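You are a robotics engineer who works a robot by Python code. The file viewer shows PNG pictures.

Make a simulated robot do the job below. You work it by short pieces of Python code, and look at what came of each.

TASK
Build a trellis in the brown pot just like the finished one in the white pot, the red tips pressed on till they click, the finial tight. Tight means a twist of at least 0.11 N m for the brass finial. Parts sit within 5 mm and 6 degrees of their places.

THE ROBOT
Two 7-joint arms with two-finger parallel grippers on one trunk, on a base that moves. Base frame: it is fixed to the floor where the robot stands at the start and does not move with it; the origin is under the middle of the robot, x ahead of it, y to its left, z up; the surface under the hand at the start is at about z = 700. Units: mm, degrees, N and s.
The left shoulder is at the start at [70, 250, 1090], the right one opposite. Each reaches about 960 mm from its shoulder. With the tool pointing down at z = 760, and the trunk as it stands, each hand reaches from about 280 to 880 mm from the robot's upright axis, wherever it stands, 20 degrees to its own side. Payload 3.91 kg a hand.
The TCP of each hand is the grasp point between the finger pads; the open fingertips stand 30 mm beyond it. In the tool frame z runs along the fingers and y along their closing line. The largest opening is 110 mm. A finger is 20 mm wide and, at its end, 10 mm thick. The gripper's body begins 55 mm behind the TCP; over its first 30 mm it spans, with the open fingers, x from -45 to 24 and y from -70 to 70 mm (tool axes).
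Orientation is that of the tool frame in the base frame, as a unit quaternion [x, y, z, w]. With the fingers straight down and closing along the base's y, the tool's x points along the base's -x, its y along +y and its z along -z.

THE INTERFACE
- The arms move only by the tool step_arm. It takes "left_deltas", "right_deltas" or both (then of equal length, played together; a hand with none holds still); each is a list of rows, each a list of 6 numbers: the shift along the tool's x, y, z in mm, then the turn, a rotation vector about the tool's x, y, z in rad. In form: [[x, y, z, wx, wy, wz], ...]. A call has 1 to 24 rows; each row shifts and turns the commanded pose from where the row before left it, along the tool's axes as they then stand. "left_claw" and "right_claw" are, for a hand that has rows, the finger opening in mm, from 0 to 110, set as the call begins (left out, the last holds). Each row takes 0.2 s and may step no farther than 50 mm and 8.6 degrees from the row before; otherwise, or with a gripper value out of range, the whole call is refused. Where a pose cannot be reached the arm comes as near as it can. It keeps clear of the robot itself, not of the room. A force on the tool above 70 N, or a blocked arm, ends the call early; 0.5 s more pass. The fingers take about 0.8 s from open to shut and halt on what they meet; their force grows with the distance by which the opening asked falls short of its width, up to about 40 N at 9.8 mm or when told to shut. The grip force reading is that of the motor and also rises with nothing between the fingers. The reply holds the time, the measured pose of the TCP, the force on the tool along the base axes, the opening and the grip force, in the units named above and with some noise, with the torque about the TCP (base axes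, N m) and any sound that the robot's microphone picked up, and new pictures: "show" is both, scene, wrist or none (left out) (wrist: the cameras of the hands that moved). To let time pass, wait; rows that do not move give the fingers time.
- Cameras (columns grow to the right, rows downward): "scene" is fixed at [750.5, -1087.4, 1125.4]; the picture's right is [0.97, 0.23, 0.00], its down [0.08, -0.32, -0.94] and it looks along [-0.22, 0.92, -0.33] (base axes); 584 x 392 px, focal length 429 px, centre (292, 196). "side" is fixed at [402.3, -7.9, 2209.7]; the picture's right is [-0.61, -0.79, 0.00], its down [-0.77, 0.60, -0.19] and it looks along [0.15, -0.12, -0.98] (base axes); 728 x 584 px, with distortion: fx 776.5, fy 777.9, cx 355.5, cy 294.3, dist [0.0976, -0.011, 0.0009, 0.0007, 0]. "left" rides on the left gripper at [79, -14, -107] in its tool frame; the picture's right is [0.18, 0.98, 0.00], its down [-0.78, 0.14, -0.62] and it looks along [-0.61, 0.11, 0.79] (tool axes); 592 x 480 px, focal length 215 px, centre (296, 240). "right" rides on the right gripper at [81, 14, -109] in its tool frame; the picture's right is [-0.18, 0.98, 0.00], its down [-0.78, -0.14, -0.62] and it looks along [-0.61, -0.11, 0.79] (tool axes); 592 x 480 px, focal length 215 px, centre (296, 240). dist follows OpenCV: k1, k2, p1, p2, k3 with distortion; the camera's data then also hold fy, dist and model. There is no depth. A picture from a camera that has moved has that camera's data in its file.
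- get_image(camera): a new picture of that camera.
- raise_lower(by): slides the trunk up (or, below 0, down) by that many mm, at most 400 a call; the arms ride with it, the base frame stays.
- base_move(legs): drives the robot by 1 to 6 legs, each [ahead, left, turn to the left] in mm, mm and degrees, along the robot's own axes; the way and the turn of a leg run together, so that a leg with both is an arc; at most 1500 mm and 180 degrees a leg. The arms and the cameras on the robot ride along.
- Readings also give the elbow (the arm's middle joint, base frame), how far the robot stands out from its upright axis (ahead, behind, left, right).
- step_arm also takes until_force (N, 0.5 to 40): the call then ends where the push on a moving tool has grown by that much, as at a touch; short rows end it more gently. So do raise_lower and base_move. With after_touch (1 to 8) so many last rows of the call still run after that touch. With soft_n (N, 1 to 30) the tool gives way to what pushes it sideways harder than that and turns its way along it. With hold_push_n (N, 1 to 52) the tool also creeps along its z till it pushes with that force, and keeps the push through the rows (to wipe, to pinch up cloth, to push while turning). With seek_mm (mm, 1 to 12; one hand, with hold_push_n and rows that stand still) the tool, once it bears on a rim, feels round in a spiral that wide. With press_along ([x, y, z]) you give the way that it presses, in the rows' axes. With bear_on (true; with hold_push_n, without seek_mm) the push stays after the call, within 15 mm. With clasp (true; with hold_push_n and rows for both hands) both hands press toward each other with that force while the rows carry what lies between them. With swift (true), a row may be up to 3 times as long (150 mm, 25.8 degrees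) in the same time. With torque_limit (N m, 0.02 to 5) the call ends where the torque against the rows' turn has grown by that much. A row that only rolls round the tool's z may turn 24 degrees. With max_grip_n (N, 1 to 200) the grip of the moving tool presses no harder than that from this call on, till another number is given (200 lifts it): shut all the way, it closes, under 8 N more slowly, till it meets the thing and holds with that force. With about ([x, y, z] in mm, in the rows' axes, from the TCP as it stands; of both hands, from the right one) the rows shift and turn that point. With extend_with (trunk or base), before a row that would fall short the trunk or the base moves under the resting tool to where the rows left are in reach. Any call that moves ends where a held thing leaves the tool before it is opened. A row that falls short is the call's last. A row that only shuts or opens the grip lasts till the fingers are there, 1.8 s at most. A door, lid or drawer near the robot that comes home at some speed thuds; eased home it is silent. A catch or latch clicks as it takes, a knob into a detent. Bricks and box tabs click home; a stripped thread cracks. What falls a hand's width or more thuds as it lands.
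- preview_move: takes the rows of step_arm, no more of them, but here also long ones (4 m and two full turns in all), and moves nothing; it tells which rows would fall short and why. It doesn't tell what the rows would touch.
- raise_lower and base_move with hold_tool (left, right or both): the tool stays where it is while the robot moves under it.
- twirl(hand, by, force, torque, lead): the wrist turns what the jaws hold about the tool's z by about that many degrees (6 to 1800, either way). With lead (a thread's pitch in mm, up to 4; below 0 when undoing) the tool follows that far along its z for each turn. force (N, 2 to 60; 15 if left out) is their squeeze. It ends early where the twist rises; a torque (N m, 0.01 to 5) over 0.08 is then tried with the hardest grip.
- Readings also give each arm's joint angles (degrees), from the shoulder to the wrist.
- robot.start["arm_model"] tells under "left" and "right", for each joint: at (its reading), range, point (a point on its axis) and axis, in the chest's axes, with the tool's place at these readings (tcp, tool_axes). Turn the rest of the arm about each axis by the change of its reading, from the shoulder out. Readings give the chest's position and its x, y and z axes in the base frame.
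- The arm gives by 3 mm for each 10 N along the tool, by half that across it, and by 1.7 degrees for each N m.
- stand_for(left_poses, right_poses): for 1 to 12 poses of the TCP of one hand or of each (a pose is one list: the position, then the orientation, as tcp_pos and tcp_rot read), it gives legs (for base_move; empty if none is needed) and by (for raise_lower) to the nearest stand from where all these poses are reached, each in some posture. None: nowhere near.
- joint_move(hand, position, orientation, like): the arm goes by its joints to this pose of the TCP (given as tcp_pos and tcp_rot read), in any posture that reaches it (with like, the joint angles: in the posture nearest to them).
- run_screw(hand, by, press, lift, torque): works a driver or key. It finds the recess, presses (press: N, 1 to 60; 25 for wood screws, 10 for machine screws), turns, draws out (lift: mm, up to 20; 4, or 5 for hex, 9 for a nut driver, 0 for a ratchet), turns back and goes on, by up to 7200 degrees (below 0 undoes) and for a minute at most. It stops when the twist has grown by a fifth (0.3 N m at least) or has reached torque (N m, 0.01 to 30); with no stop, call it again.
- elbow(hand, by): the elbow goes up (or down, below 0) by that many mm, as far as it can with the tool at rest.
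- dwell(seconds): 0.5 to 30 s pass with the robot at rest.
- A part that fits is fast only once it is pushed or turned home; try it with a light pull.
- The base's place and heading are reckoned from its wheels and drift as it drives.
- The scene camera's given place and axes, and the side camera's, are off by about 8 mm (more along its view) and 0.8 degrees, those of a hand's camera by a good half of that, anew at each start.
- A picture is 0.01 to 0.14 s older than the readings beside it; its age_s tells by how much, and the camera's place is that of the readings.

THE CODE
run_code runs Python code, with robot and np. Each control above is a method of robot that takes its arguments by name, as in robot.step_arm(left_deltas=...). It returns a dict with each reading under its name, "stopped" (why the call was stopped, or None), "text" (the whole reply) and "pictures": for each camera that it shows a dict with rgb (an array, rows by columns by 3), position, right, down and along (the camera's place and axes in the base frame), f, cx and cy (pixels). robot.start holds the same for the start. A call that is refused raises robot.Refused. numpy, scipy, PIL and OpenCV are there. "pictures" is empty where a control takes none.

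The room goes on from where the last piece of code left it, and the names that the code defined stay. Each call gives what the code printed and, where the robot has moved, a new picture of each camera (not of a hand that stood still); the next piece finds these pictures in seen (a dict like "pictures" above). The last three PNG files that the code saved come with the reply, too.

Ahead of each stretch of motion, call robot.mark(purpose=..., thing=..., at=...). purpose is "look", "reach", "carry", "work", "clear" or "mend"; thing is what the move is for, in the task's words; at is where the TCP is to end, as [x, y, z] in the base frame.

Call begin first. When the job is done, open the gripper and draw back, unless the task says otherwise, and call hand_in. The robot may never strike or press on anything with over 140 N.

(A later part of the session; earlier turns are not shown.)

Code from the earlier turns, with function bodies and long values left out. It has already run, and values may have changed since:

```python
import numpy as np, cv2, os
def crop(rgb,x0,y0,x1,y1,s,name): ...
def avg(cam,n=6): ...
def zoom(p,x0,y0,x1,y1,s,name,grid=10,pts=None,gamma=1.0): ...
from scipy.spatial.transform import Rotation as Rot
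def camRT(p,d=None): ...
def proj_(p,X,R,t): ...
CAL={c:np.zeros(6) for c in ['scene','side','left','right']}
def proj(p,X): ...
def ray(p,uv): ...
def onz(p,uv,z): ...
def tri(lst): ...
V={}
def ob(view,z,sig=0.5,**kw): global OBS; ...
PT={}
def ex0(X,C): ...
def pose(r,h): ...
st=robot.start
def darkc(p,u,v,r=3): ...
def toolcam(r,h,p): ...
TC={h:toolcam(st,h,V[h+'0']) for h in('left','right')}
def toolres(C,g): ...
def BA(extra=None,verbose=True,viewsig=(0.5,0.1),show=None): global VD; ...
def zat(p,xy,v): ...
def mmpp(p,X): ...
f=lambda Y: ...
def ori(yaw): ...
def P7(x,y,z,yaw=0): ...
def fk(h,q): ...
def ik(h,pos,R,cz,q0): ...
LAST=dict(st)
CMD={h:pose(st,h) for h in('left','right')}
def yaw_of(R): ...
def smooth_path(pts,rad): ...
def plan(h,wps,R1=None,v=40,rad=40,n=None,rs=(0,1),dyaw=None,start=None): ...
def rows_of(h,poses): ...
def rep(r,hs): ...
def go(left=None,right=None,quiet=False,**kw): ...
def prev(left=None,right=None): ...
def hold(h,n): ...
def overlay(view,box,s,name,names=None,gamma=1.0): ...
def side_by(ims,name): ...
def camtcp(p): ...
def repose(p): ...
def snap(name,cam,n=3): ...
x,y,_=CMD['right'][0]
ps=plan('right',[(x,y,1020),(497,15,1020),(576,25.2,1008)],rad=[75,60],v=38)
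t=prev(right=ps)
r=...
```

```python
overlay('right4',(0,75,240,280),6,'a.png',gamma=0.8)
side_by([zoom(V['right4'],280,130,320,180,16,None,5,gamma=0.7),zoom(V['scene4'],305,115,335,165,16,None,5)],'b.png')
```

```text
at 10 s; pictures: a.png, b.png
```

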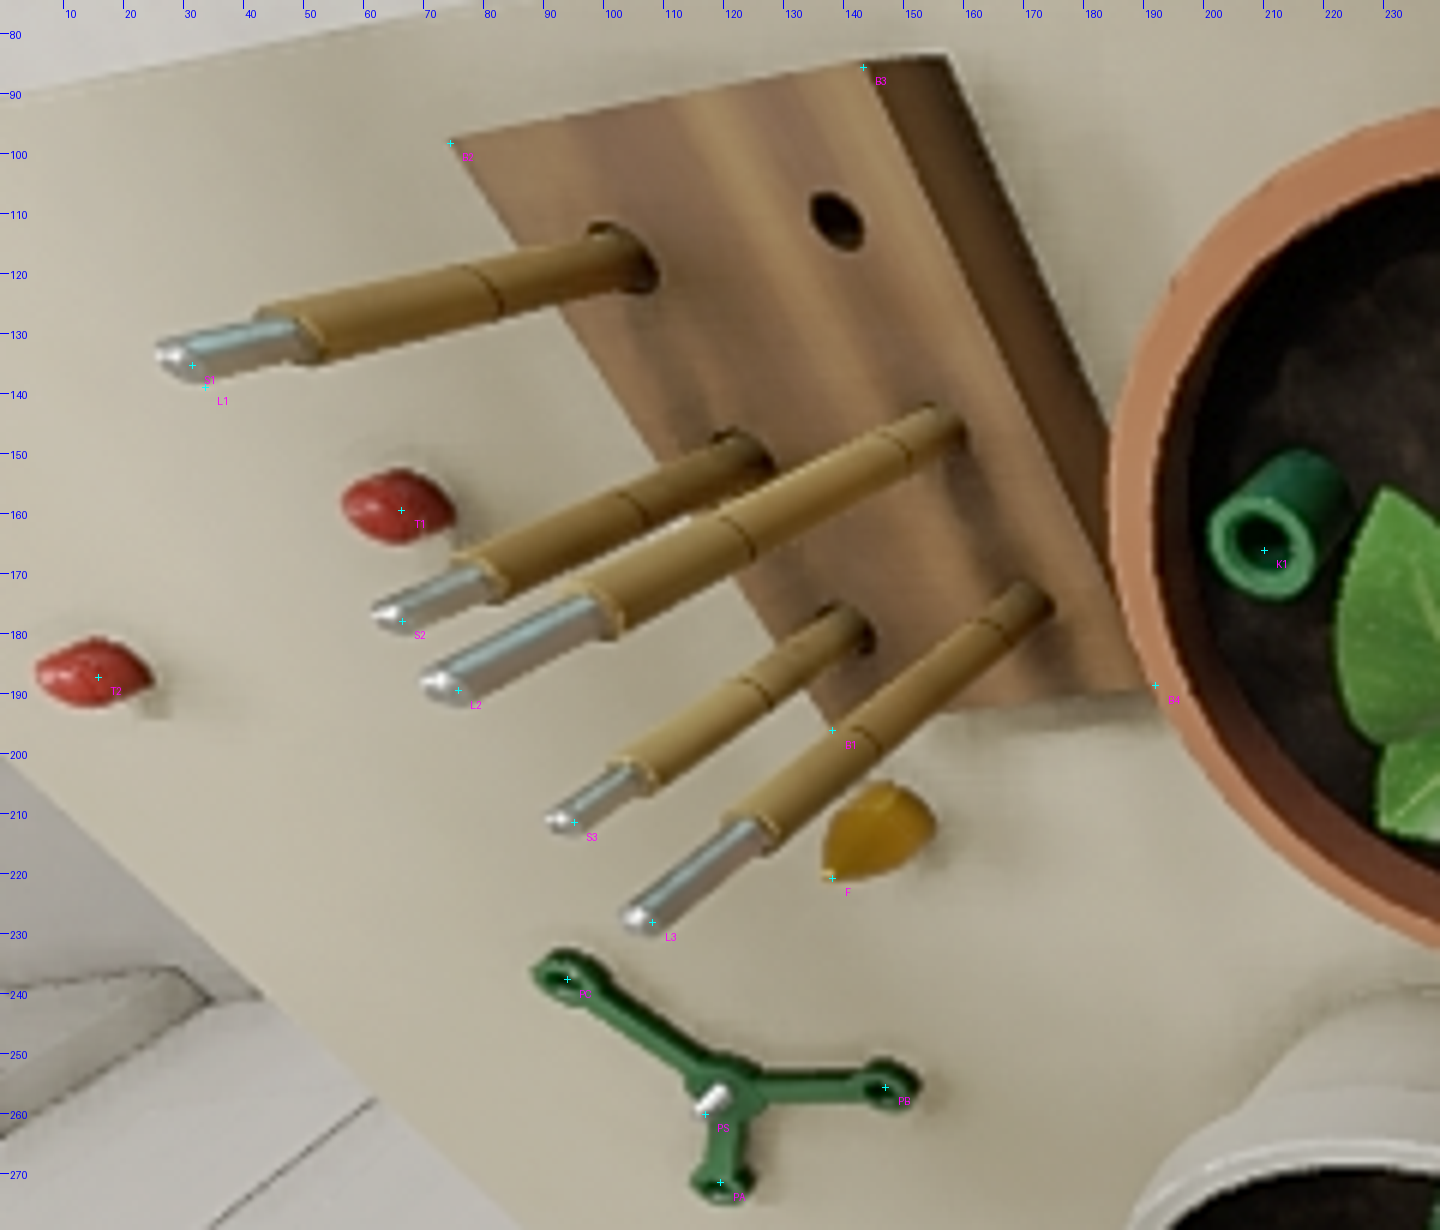

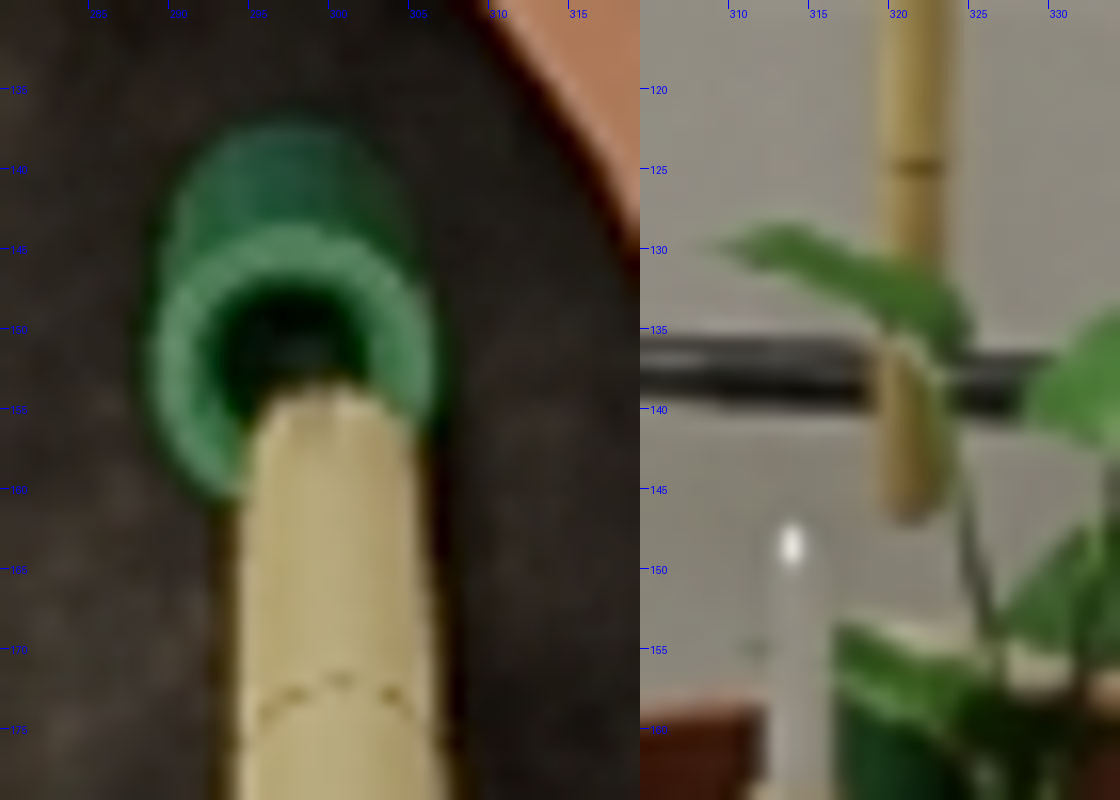

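```python
ob('right4',(0,75,6),S1=(187,360),S2=(396,616),S3=(568,819),L2=(450,685),L3=(644,918),T1=(398,507),T2=(94,673),K1=(1262,548),B2=(447,139),B3=(863,62),PC=(564,978),PB=(884,1088),PA=(721,1183),F=(826,877))
ob('right4',(280,130,16),sig=0.3,K2=(296,366))
ob('right4',(220,110,5),T3=(686,378),R3=(846,566),R1=(762,755))
BA(ex0,viewsig=(0.4,0.08),show=['K1','K2','K3','L1','L2','L3','S1','S2','S3','PA'])
def uv(z,X,Y): return (z[0]+X/z[2]-.5,z[1]+Y/z[2]-.5)
def vproj(view,X):
    p=V[view]; return proj_(p,X,*camRT(p,CAL[p['cam']]+VD.get(view,0)))
def vray(view,q):
    p=V[view]; c=CAL[p['cam']].copy(); CAL[p['cam']]=c+VD.get(view,0)
    try: return ray(p,q)
    finally: CAL[p['cam']]=c
def vz(view,q,z):
    t,d=vray(view,q); return t+d*(z-t[2])/d[2]
def tool_ray_z(h,q,z):
    p=dict(TC[h]); p['cam']=h; return onz(p,q,z)
foot=tri([(V['right4'],uv((280,130,16),331,465)),(V['scene4'],uv((305,115,16),270,505))])
p,R=V['right4']['tcp']; print('foot',foot,'tool',R.inv().apply(foot-p),'hand only',vz('right4',uv((280,130,16),331,465),foot[2]),'socket',vz('right4',uv((280,130,16),296,366),PT['K2'][2]))
```

```text
scene [ 2.69  3.77  0.83 -0.43  0.12 -0.07] [2.9  3.22 2.3  0.19 0.18 0.16]
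side [-0.66 -0.99 -0.42 -0.1  -0.25 -0.24] [3.28 3.09 3.21 0.13 0.13 0.1 ]
left [  2.39  -0.85 -13.89  -1.01  -0.22   0.21] [0.34 0.93 1.87 0.14 0.11 0.09]
right [-2.73 -2.64  6.15 -0.15 -0.26 -0.33] [0.26 0.9  1.76 0.13 0.08 0.08]
{'a': 9.6, 'tz': 29.5, 'sx': 23.4, 'sz': -63.4, 'sy1': 25.5, 'sy2': 46.5, 'w': 55.7} toolres 1.3530176990189111
  left0 [-0.48 -0.04 -0.4  -0.03 -0.1  -0.02]
  left1 [ 0.07  0.04  0.02 -0.01  0.02  0.  ]
  right0 [ 0.22  0.29 -0.13 -0.08  0.04  0.07]
  right1 [ 0.27 -0.07 -0.05  0.01  0.01 -0.03]
  right2 [-0.1  -0.21 -0.04  0.04 -0.01 -0.01]
  right3 [ 0.08 -0.32  0.09  0.04  0.01  0.01]
  right4 [ 0.01  0.14  0.35 -0.    0.01 -0.03]
K1 [571.62 -92.55 829.65] [0.89 0.52 1.93]
K2 [575.45  25.25 829.61] [0.87 0.5  1.93]
K3 [675.25 -37.36 829.53] [1.02 0.73 1.95]
L1 [ 499.21 -205.85  905.23] [0.87 0.43 1.85]
L2 [ 548.98 -207.65  905.34] [0.86 0.52 1.83]
L3 [ 599.03 -209.3   905.43] [0.92 0.72 1.86]
PA [ 834.75 -516.4   708.3 ] [1.27 1.12 1.95]
S1 [ 497.09 -265.6   853.25] [0.85 0.54 1.82]
S2 [ 546.96 -267.48  853.7 ] [0.88 0.53 1.81]
S3 [ 596.82 -268.87  853.39] [0.91 0.64 1.84]
rms 0.22377979479759919
foot [575.63  28.2  856.35] tool [ -1.22   0.5  154.65] hand only [575.    27.98 856.35] socket [575.27  25.39 829.61]
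at 10 s; pictures: none, as the robot has not moved
```

```python
def cur(h): return pose(LAST,h)
def tgt(h,p):  # commanded point that should give this reading
    return np.array(p,float)+CMD[h][0]-cur(h)[0]
p=cur('right')[0]
a=tgt('right',p+[0,-2.7,-15]); b=a.copy(); b[2]-=996-945
ps=[(a,CMD['right'][1])]+[(a+(b-a)*k/8,CMD['right'][1]) for k in range(1,9)]
r=go(right=ps,until_force=10)
snap('right5','right'); snap('scene5','scene')
side_by([zoom(V['right5'],260,130,340,260,6,None,10,gamma=0.7),zoom(V['scene5'],290,80,370,190,7,None,10)],'a.png')
```

```text
t 12.9 stopped: None
  right [575.5  23.2 948.7] cmd [576.   22.5 942. ] ypr [0.   0.   0.46] F [-1.1, 1.5, 8.6] T [0.22, 0.15, 0.04] w 10.8 g 39.3 q [92.0, 14.6, -85.3, 90.3, -88.1, 94.6, -104.1]
  >> right joints allow a turn about the tool's z of: [280.0, -60.0]
at 13 s; pictures: scene, right, side, a.png
```

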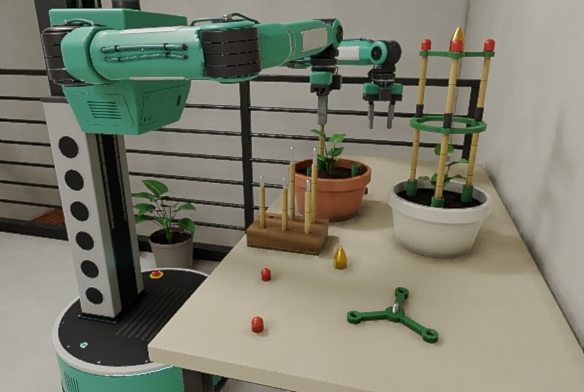

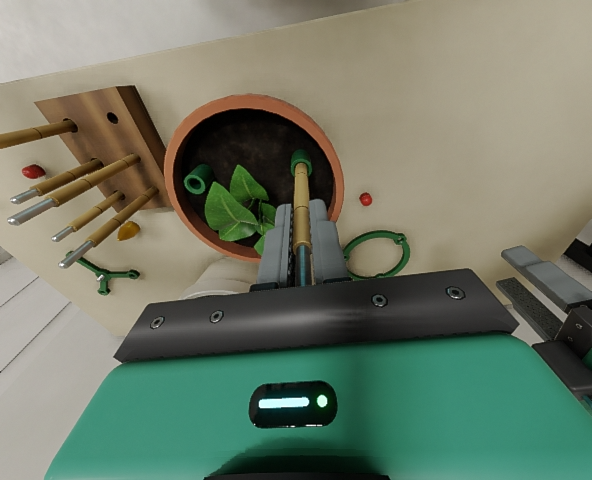

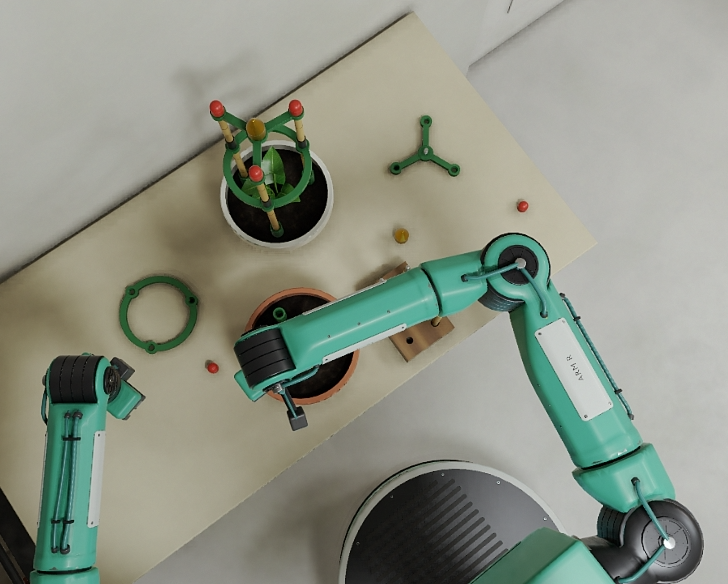

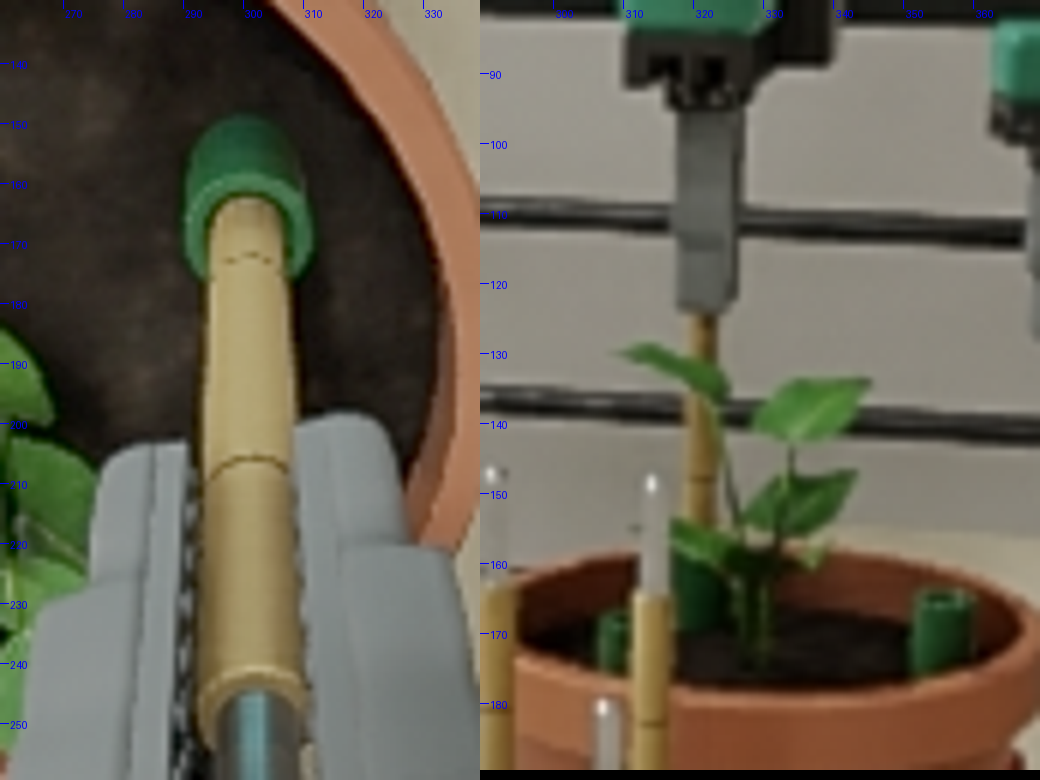

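```python
robot.mark(purpose='clear',thing='first long cane',at=[576,24,1035])
r=go(right=hold('right',1),right_claw=40)
robot.mark(purpose='reach',thing='second long cane',at=[599,-209,863])
x,y,_=CMD['right'][0]; L=PT['L3']
ps=plan('right',[(x,y,1065),(L[0],L[1],1020),(L[0],L[1],860.5)],rad=[35,65],v=40)
print(len(ps))
r=go(right=ps); snap('right6','right'); snap('scene6','scene')
side_by([overlay('right6',(220,130,400,310),4,None,['L3']),overlay('scene6',(280,90,380,240),6,None,['L3'])],'a.png')
```

```text
t 13.9 stopped: None
  right [576.4  21.5 948.2] cmd [576.   22.5 942. ] ypr [-0.12  0.23  0.69] F [-0.7, 0.1, -1.2] T [0.03, 0.01, -0.01] w 39.4 g 0.1 q [92.0, 14.7, -85.2, 90.2, -87.9, 94.6, -104.2]
  >> right joints allow a turn about the tool's z of: [280.0, -60.0]
15
t 17.8 stopped: None
  right [ 598.8 -209.4  861.9] cmd [ 599.03 -209.3   860.5 ] ypr [-0.    0.23  0.11] F [0.1, 0.0, -0.5] T [-0.01, -0.02, 0.01] w 39.4 g 0.0 q [85.6, 42.9, -89.6, 99.6, -93.6, 87.8, -123.2]
  >> right joints allow a turn about the tool's z of: [290.0, -40.0]
at 18 s; pictures: scene, right, side, a.png
```

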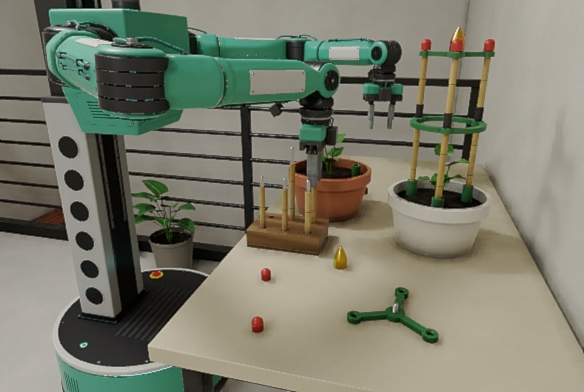

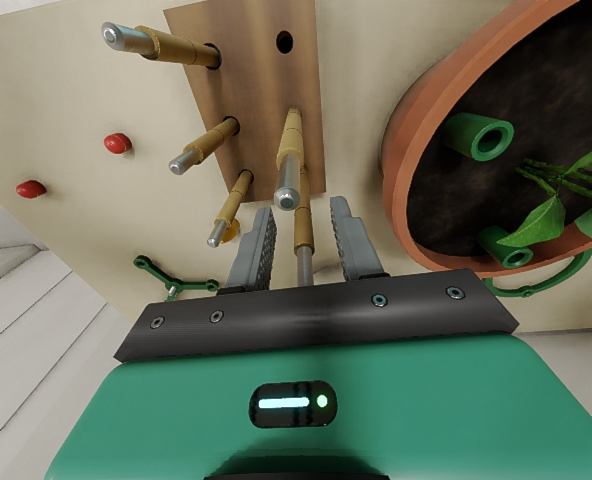

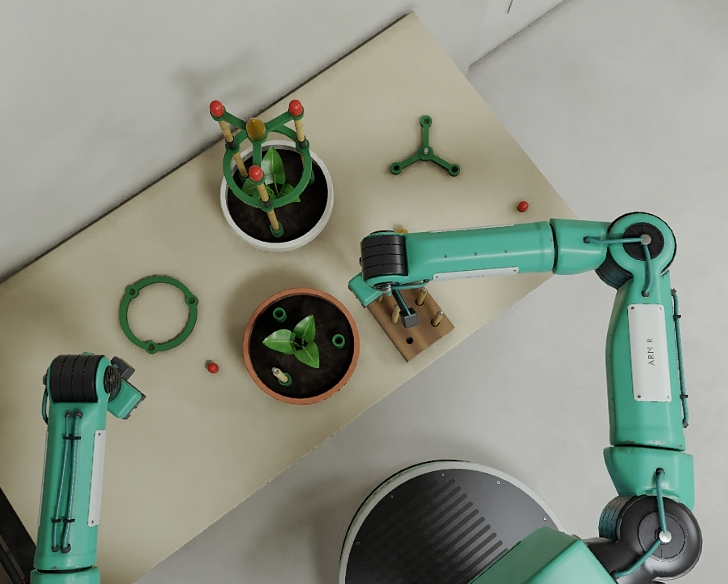

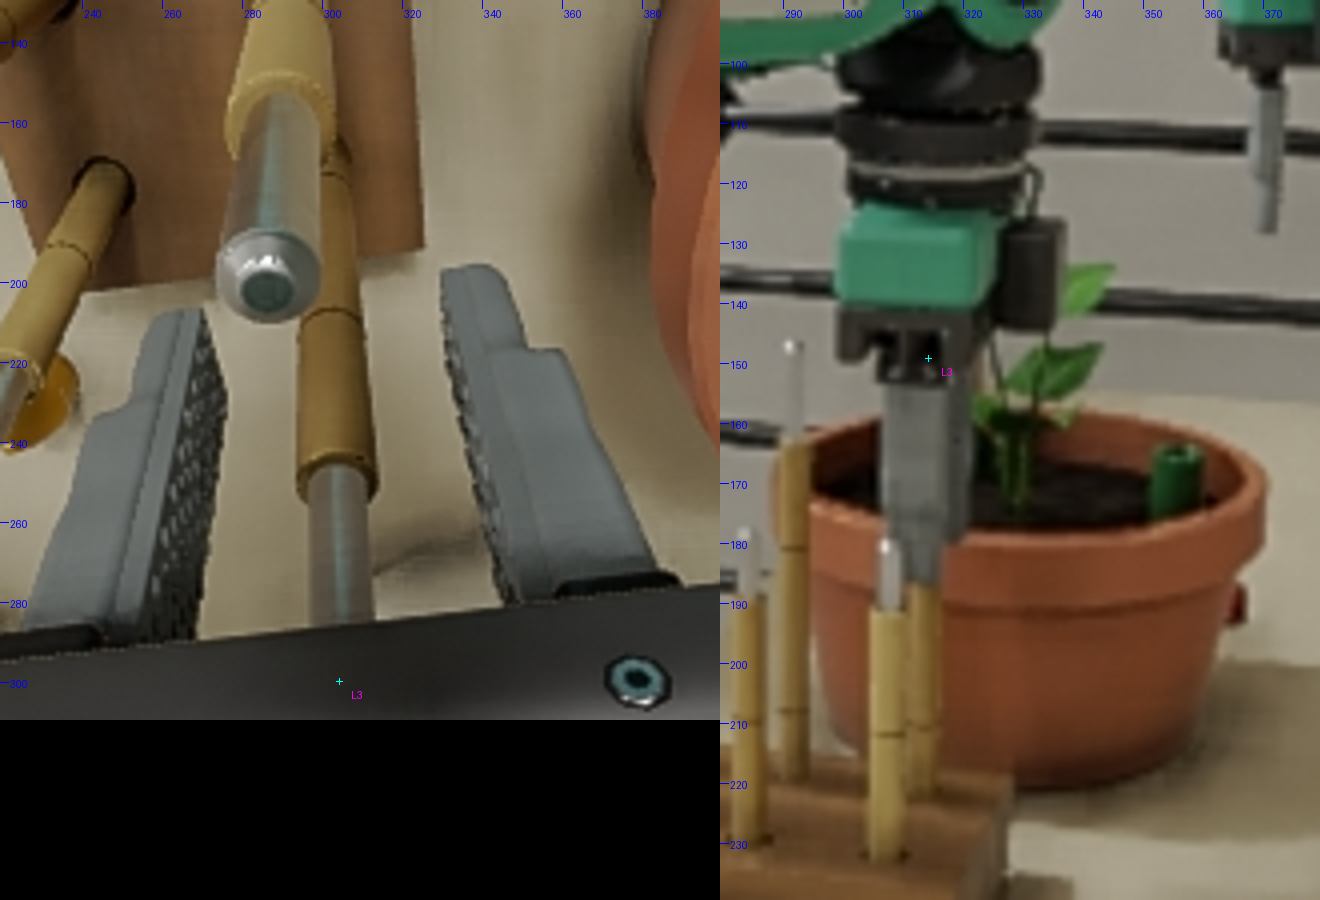

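```python
r=go(right=hold('right',1),right_claw=0); zg=r['right_tcp_pos'][2]
assert 9<r['right_grip_width']<13
K=PT['K3']; robot.mark(purpose='carry',thing='second long cane',at=[675,-37,948])
x,y,_=CMD['right'][0]
ps=plan('right',[(x,y,1030),(680,-125,1035),(K[0]-0.3,K[1],1030),(K[0]-0.3,K[1],998)],rad=[75,45,25],v=36)
print(len(ps))
r=go(right=ps); snap('right7','right'); snap('scene7','scene')
side_by([overlay('right7',(280,130,320,180),16,None,['K3'],gamma=0.7),overlay('scene7',(340,130,370,180),16,None,['K3'])],'a.png')
```

```text
t 18.4 stopped: None
  right [ 599.2 -209.2  862.1] cmd [ 599.03 -209.3   860.5 ] ypr [-0.11 -0.11  0.23] F [0.0, 0.2, 0.7] T [0.02, 0.02, 0.02] w 10.6 g 40.3 q [85.6, 43.0, -89.6, 99.7, -93.7, 87.7, -123.2]
  >> right joints allow a turn about the tool's z of: [290.0, -40.0]
13
t 21.6 stopped: None
  right [677.5 -34.6 999. ] cmd [674.95 -37.36 998.  ] ypr [-0.11 -0.11  0.23] F [0.1, 0.1, -0.8] T [0.0, -0.01, -0.02] w 10.6 g 39.6 q [95.9, 15.1, -84.0, 72.2, -86.9, 98.6, -122.3]
  >> right joints allow a turn about the tool's z of: [290.0, -40.0]
at 22 s; pictures: scene, right, side, a.png
```

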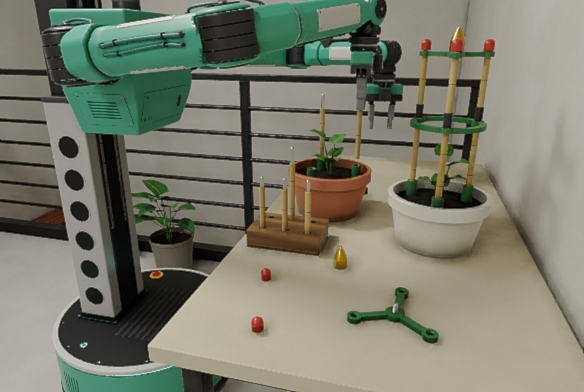

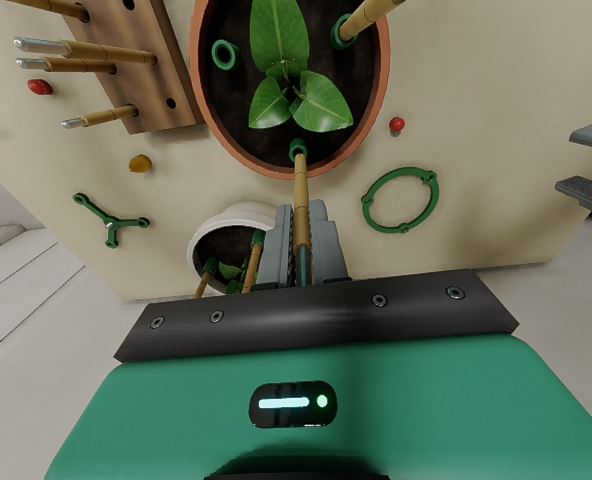

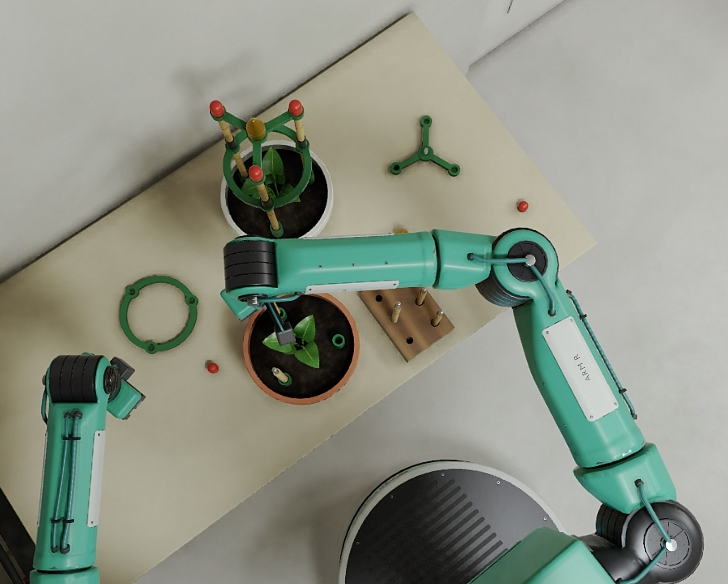

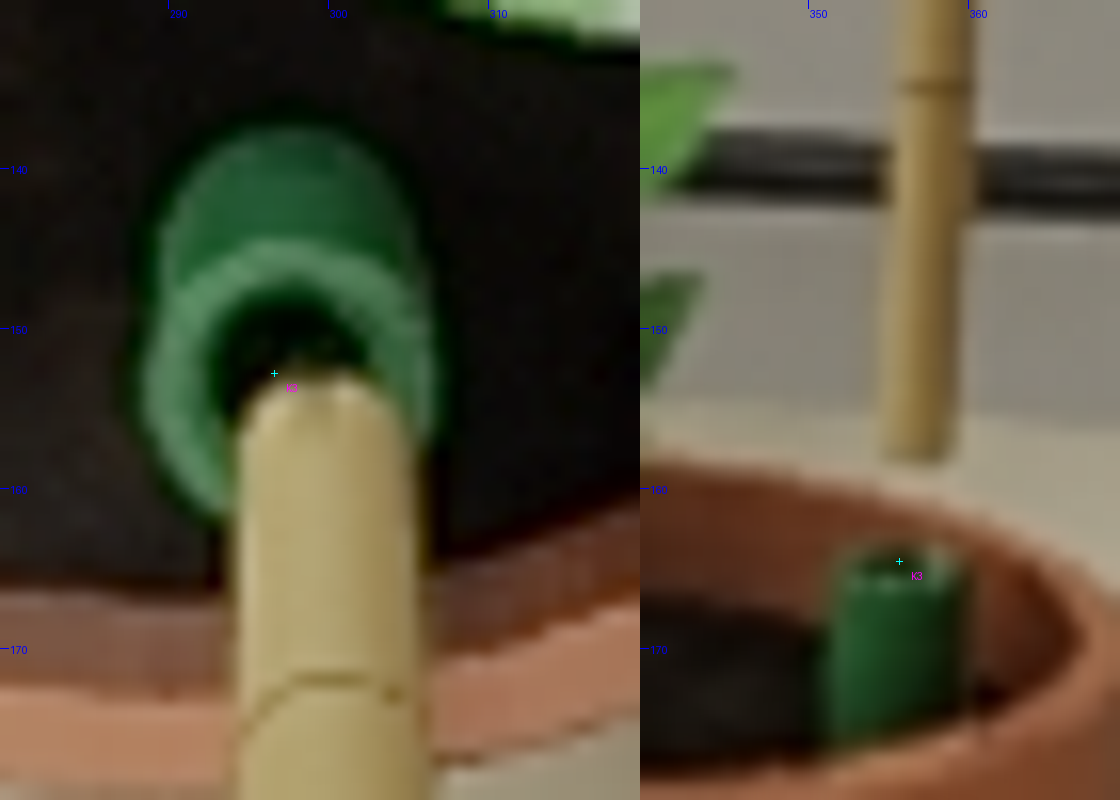

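```python
z=(280,130,16)
foot=tri([(V['right7'],uv(z,323,455)),(V['scene7'],uv((340,130,16),917-640,445))]); sock=vz('right7',uv(z,289,383),PT['K3'][2])
print(foot,sock,vz('right7',uv(z,323,455),foot[2]))
def lower(h,xy,z0,z1,n,force,**kw):
    R=CMD[h][1]; ps=[(np.array([xy[0],xy[1],zz]),R) for zz in np.linspace(z0,z1,n)]
    return go(**{h:ps},until_force=force,**kw)
c=CMD['right'][0]
r=lower('right',c[:2]+[-0.6,-0.3],992,941,10,10)
snap('right8','right'); snap('scene8','scene')
side_by([zoom(V['right8'],260,130,340,260,6,None,10,gamma=0.7),zoom(V['scene8'],300,80,380,190,7,None,10)],'a.png')
```

```text
[676.55 -33.96 847.55] [676.14 -36.37 829.53] [676.33 -33.99 847.55]
t 24.7 stopped: stopped in row 10 (right hand): the force on the tool changed by as much as was asked; the commanded pose now lies on the row's line, as far along as the tool got
  right [674.9 -36.4 948.3] cmd [674.9 -36.4 948.3] ypr [ 0.   -0.69 -0.  ] F [0.1, -0.6, 0.4] T [-0.1, -0.04, 0.0] w 10.6 g 40.3 q [92.8, 16.1, -86.9, 74.8, -89.3, 94.1, -121.2]
  >> right joints allow a turn about the tool's z of: [290.0, -50.0]
  >> stopped in row 10 (right hand): the force on the tool changed by as much as was asked; the commanded pose now lies on the row's line, as far along as the tool got
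at 25 s; pictures: scene, right, side, a.png
```

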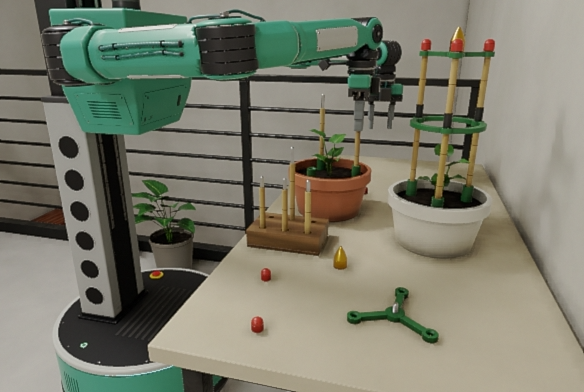

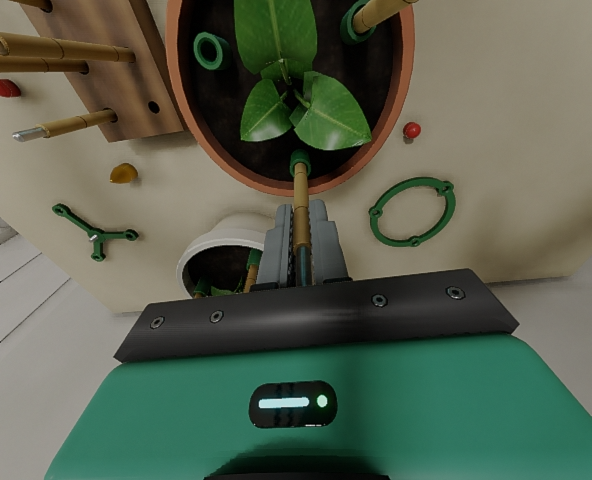

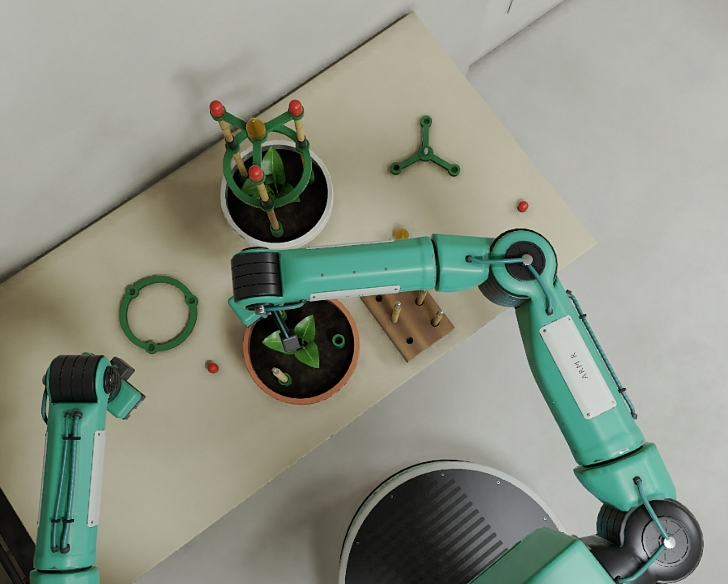

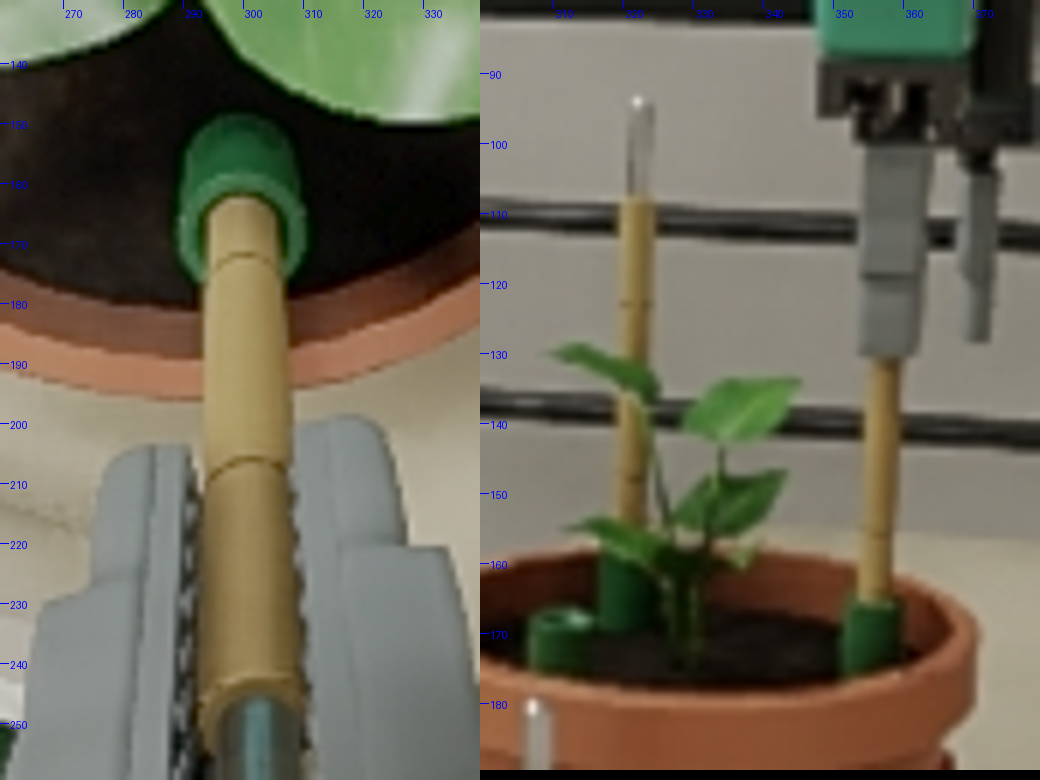

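```python
CMD['right']=(np.array([c[0]-0.6,c[1]-0.3,948.3]),ori(0))
def go(left=None,right=None,quiet=False,**kw):
    a={};hs=[]
    n=max(len(x) for x in(left,right) if x)
    for h,ps in(('left',left),('right',right)):
        if ps:
            ps=list(ps)+[ps[-1]]*(n-len(ps)); a[h+'_deltas']=rows_of(h,ps); hs.append((h,[CMD[h]]+ps))
    r=robot.step_arm(**a,**kw); LAST.update(r)
    for h,ps in hs:
        if 'hold_push_n' in kw or 'soft_n' in kw: CMD[h]=(pose(r,h)[0],ps[-1][1])
        elif r['stopped']:
            m=pose(r,h)[0]; best=None
            for (p,R),(q,S) in zip(ps[:-1],ps[1:]):
                d=q-p; u=np.clip((m-p)@d/max(d@d,1e-9),0,1); e=np.linalg.norm(p+u*d-m)
                if best is None or e<best[0]: best=(e,p+u*d,Rot.from_rotvec(u*(S*R.inv()).as_rotvec())*R)
            CMD[h]=best[1:]
        else: CMD[h]=ps[-1]
    if not quiet: rep(r,[h for h,_ in hs])
    return r
robot.mark(purpose='clear',thing='second long cane',at=[675,-37,1035])
r=go(right=hold('right',1),right_claw=40)
robot.mark(purpose='reach',thing='third long cane',at=[549,-208,863])
x,y,_=CMD['right'][0]; L=PT['L2']
ps=plan('right',[(x,y,1068),(L[0],L[1],1025),(L[0],L[1],862)],rad=[35,65],v=40)
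r=go(right=ps); snap('right9','right'); snap('scene9','scene')
side_by([overlay('right9',(220,130,400,310),4,None,['L2']),overlay('scene9',(270,80,380,240),6,None,['L2'])],'a.png')
```

```text
t 25.4 stopped: None
  right [673.8 -35.8 948.5] cmd [674.35 -37.66 948.3 ] ypr [0.   0.   0.23] F [-0.6, -0.7, -0.1] T [-0.03, 0.02, 0.01] w 39.6 g 0.0 q [92.6, 16.2, -86.7, 74.6, -88.8, 94.2, -121.5]
  >> right joints allow a turn about the tool's z of: [290.0, -50.0]
t 28.6 stopped: None
  right [ 549.8 -207.2  863.2] cmd [ 548.98 -207.65  862.  ] ypr [0.   0.   0.23] F [-0.7, 0.6, 0.4] T [0.01, 0.01, 0.02] w 39.6 g 0.0 q [84.0, 46.7, -87.8, 109.3, -94.6, 89.0, -117.4]
  >> right joints allow a turn about the tool's z of: [290.0, -50.0]
at 29 s; pictures: scene, right, side, a.png
```

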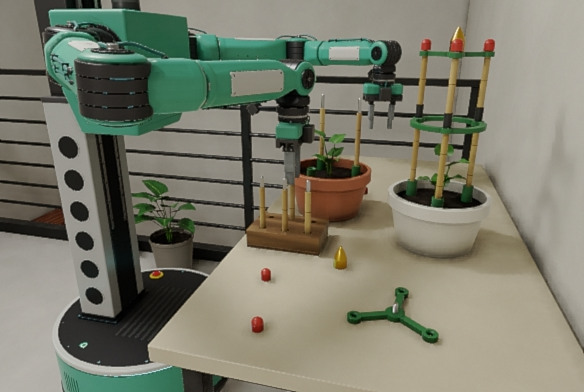

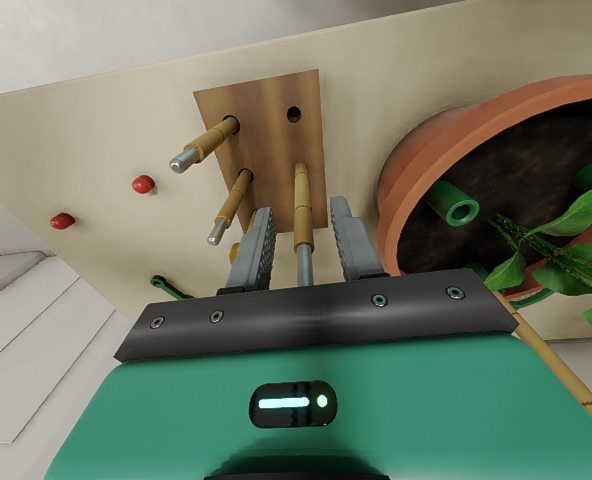

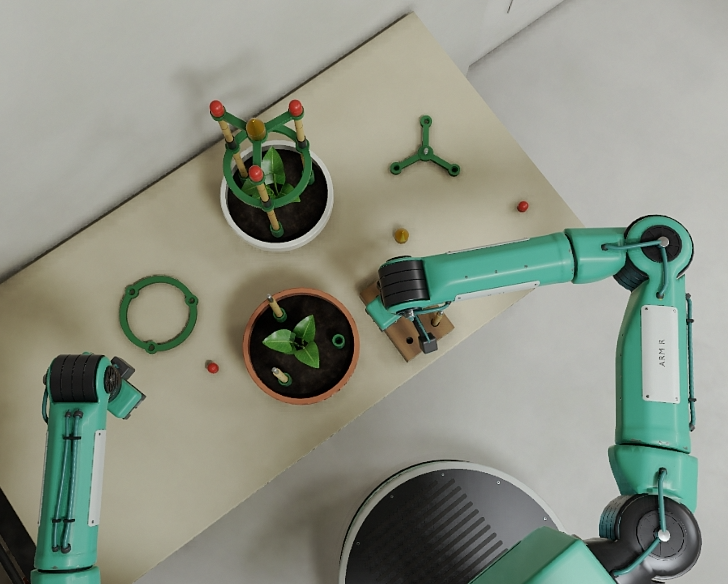

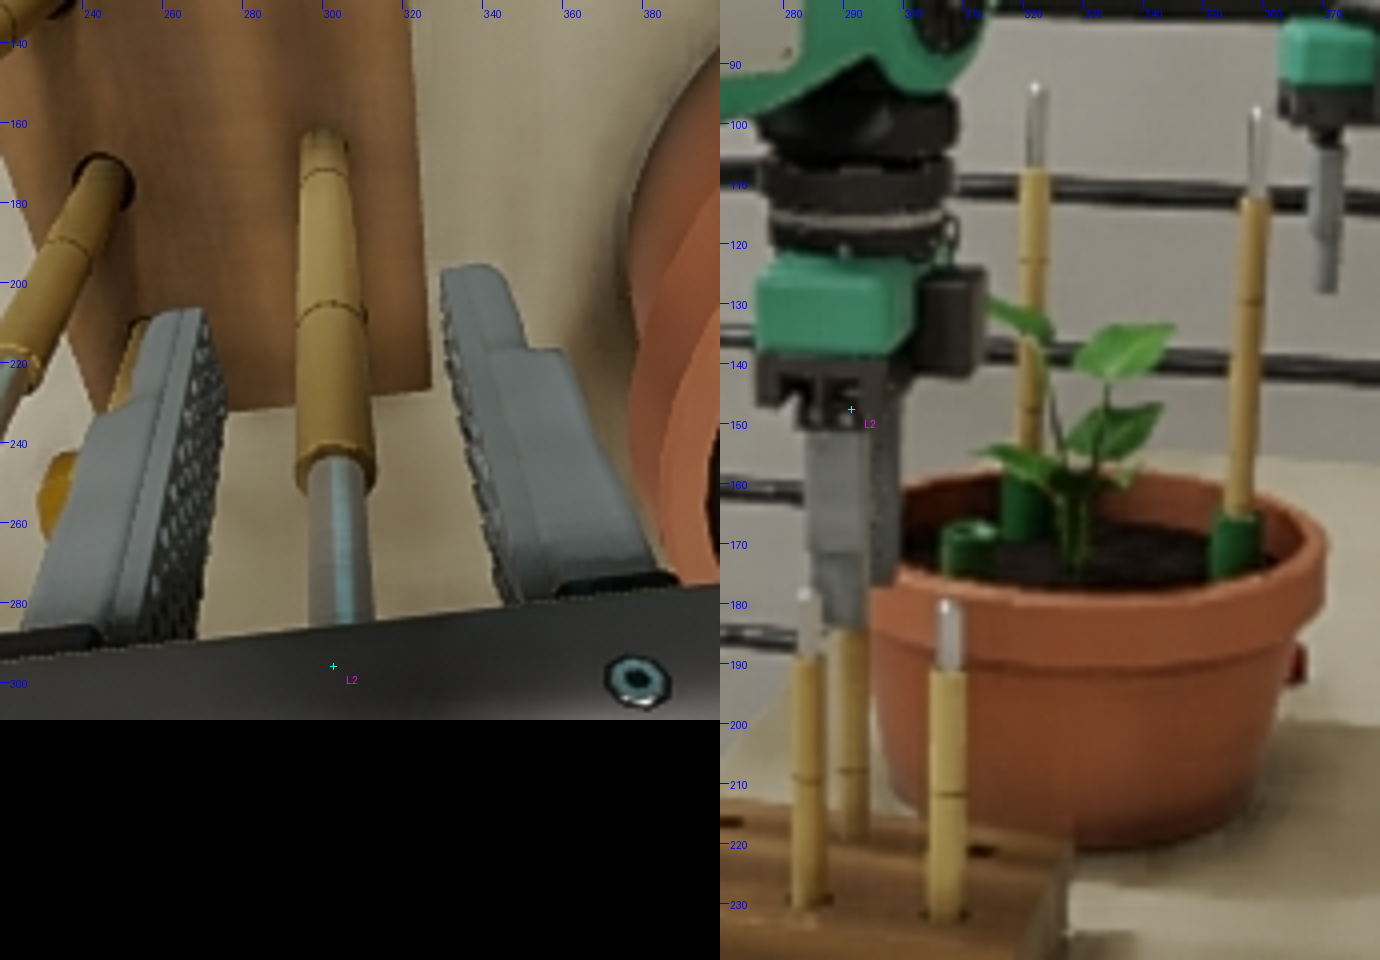

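```python
r=go(right=hold('right',1),right_claw=0); zg=r['right_tcp_pos'][2]
assert 9<r['right_grip_width']<13
K=PT['K1']; robot.mark(purpose='carry',thing='third long cane',at=[572,-92,949])
x,y,_=CMD['right'][0]
ps=plan('right',[(x,y,1032),(K[0]-0.3,K[1]-0.5,1032),(K[0]-0.3,K[1]-0.5,998)],rad=[58,30],v=34)
r=go(right=ps); snap('right10','right'); snap('scene10','scene')
side_by([overlay('right10',(280,130,320,180),16,None,['K1'],gamma=0.7),overlay('scene10',(295,130,325,180),16,None,['K1'])],'a.png')
```

```text
t 29.4 stopped: None
  right [ 550.2 -207.3  864.1] cmd [ 548.98 -207.65  862.  ] ypr [-0.11  0.23  0.11] F [0.0, -0.3, 0.3] T [-0.01, 0.04, 0.01] w 10.6 g 39.8 q [84.1, 46.6, -87.8, 109.2, -94.4, 89.2, -117.5]
  >> right joints allow a turn about the tool's z of: [290.0, -50.0]
t 32.1 stopped: None
  right [569.2 -91.2 999.5] cmd [571.32 -93.05 998.  ] ypr [ 0.   -0.11  0.23] F [0.1, -0.1, -0.5] T [0.03, -0.01, -0.02] w 10.6 g 39.9 q [95.7, 29.6, -82.6, 99.8, -83.6, 98.9, -109.1]
  >> right joints allow a turn about the tool's z of: [280.0, -60.0]
at 32 s; pictures: scene, right, side, a.png
```

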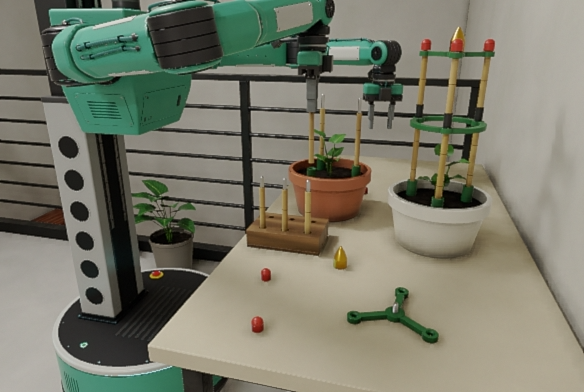

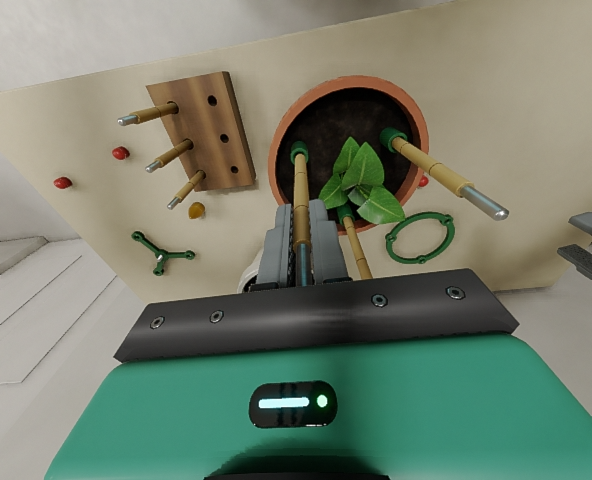

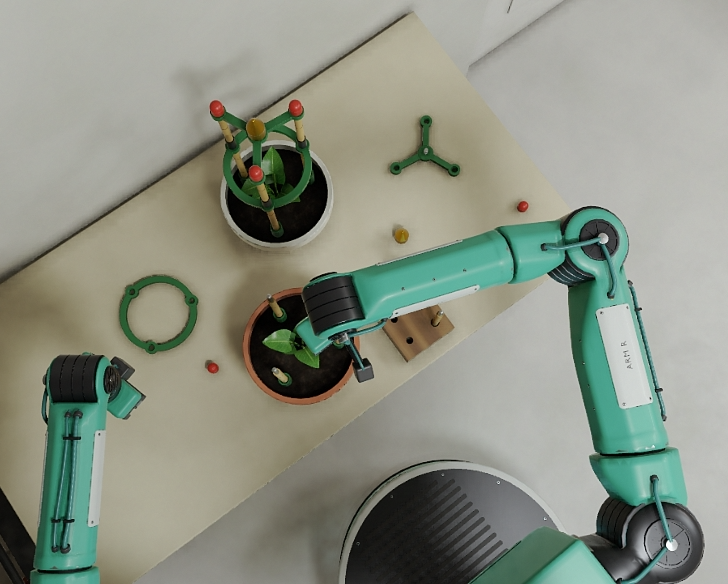

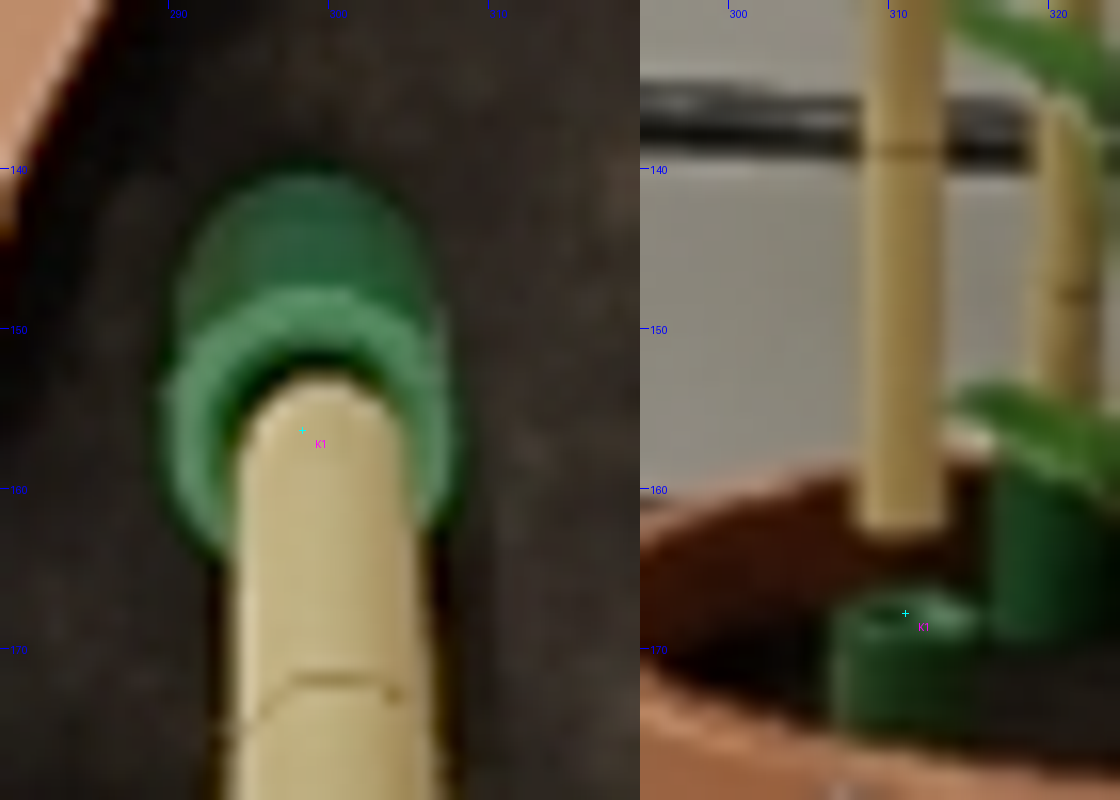

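```python
r=lower('right',(571.8,-92.8),993,942,10,10)
snap('right11','right'); snap('scene11','scene')
side_by([zoom(V['right11'],260,130,340,260,6,None,10,gamma=0.7),zoom(V['scene11'],290,80,380,190,7,None,10)],'a.png')
```

```text
t 35.0 stopped: stopped in row 10 (right hand): the force on the tool changed by as much as was asked; the commanded pose now lies on the row's line, as far along as the tool got
  right [571.5 -91.8 950.2] cmd [571.8 -92.8 950.2] ypr [ 0.   -0.11  0.11] F [-0.5, -0.6, -0.2] T [-0.05, 0.0, -0.01] w 10.6 g 40.3 q [92.3, 30.1, -85.6, 100.6, -87.3, 94.9, -109.3]
  >> right joints allow a turn about the tool's z of: [280.0, -60.0]
  >> stopped in row 10 (right hand): the force on the tool changed by as much as was asked; the commanded pose now lies on the row's line, as far along as the tool got
at 35 s; pictures: scene, right, side, a.png
```

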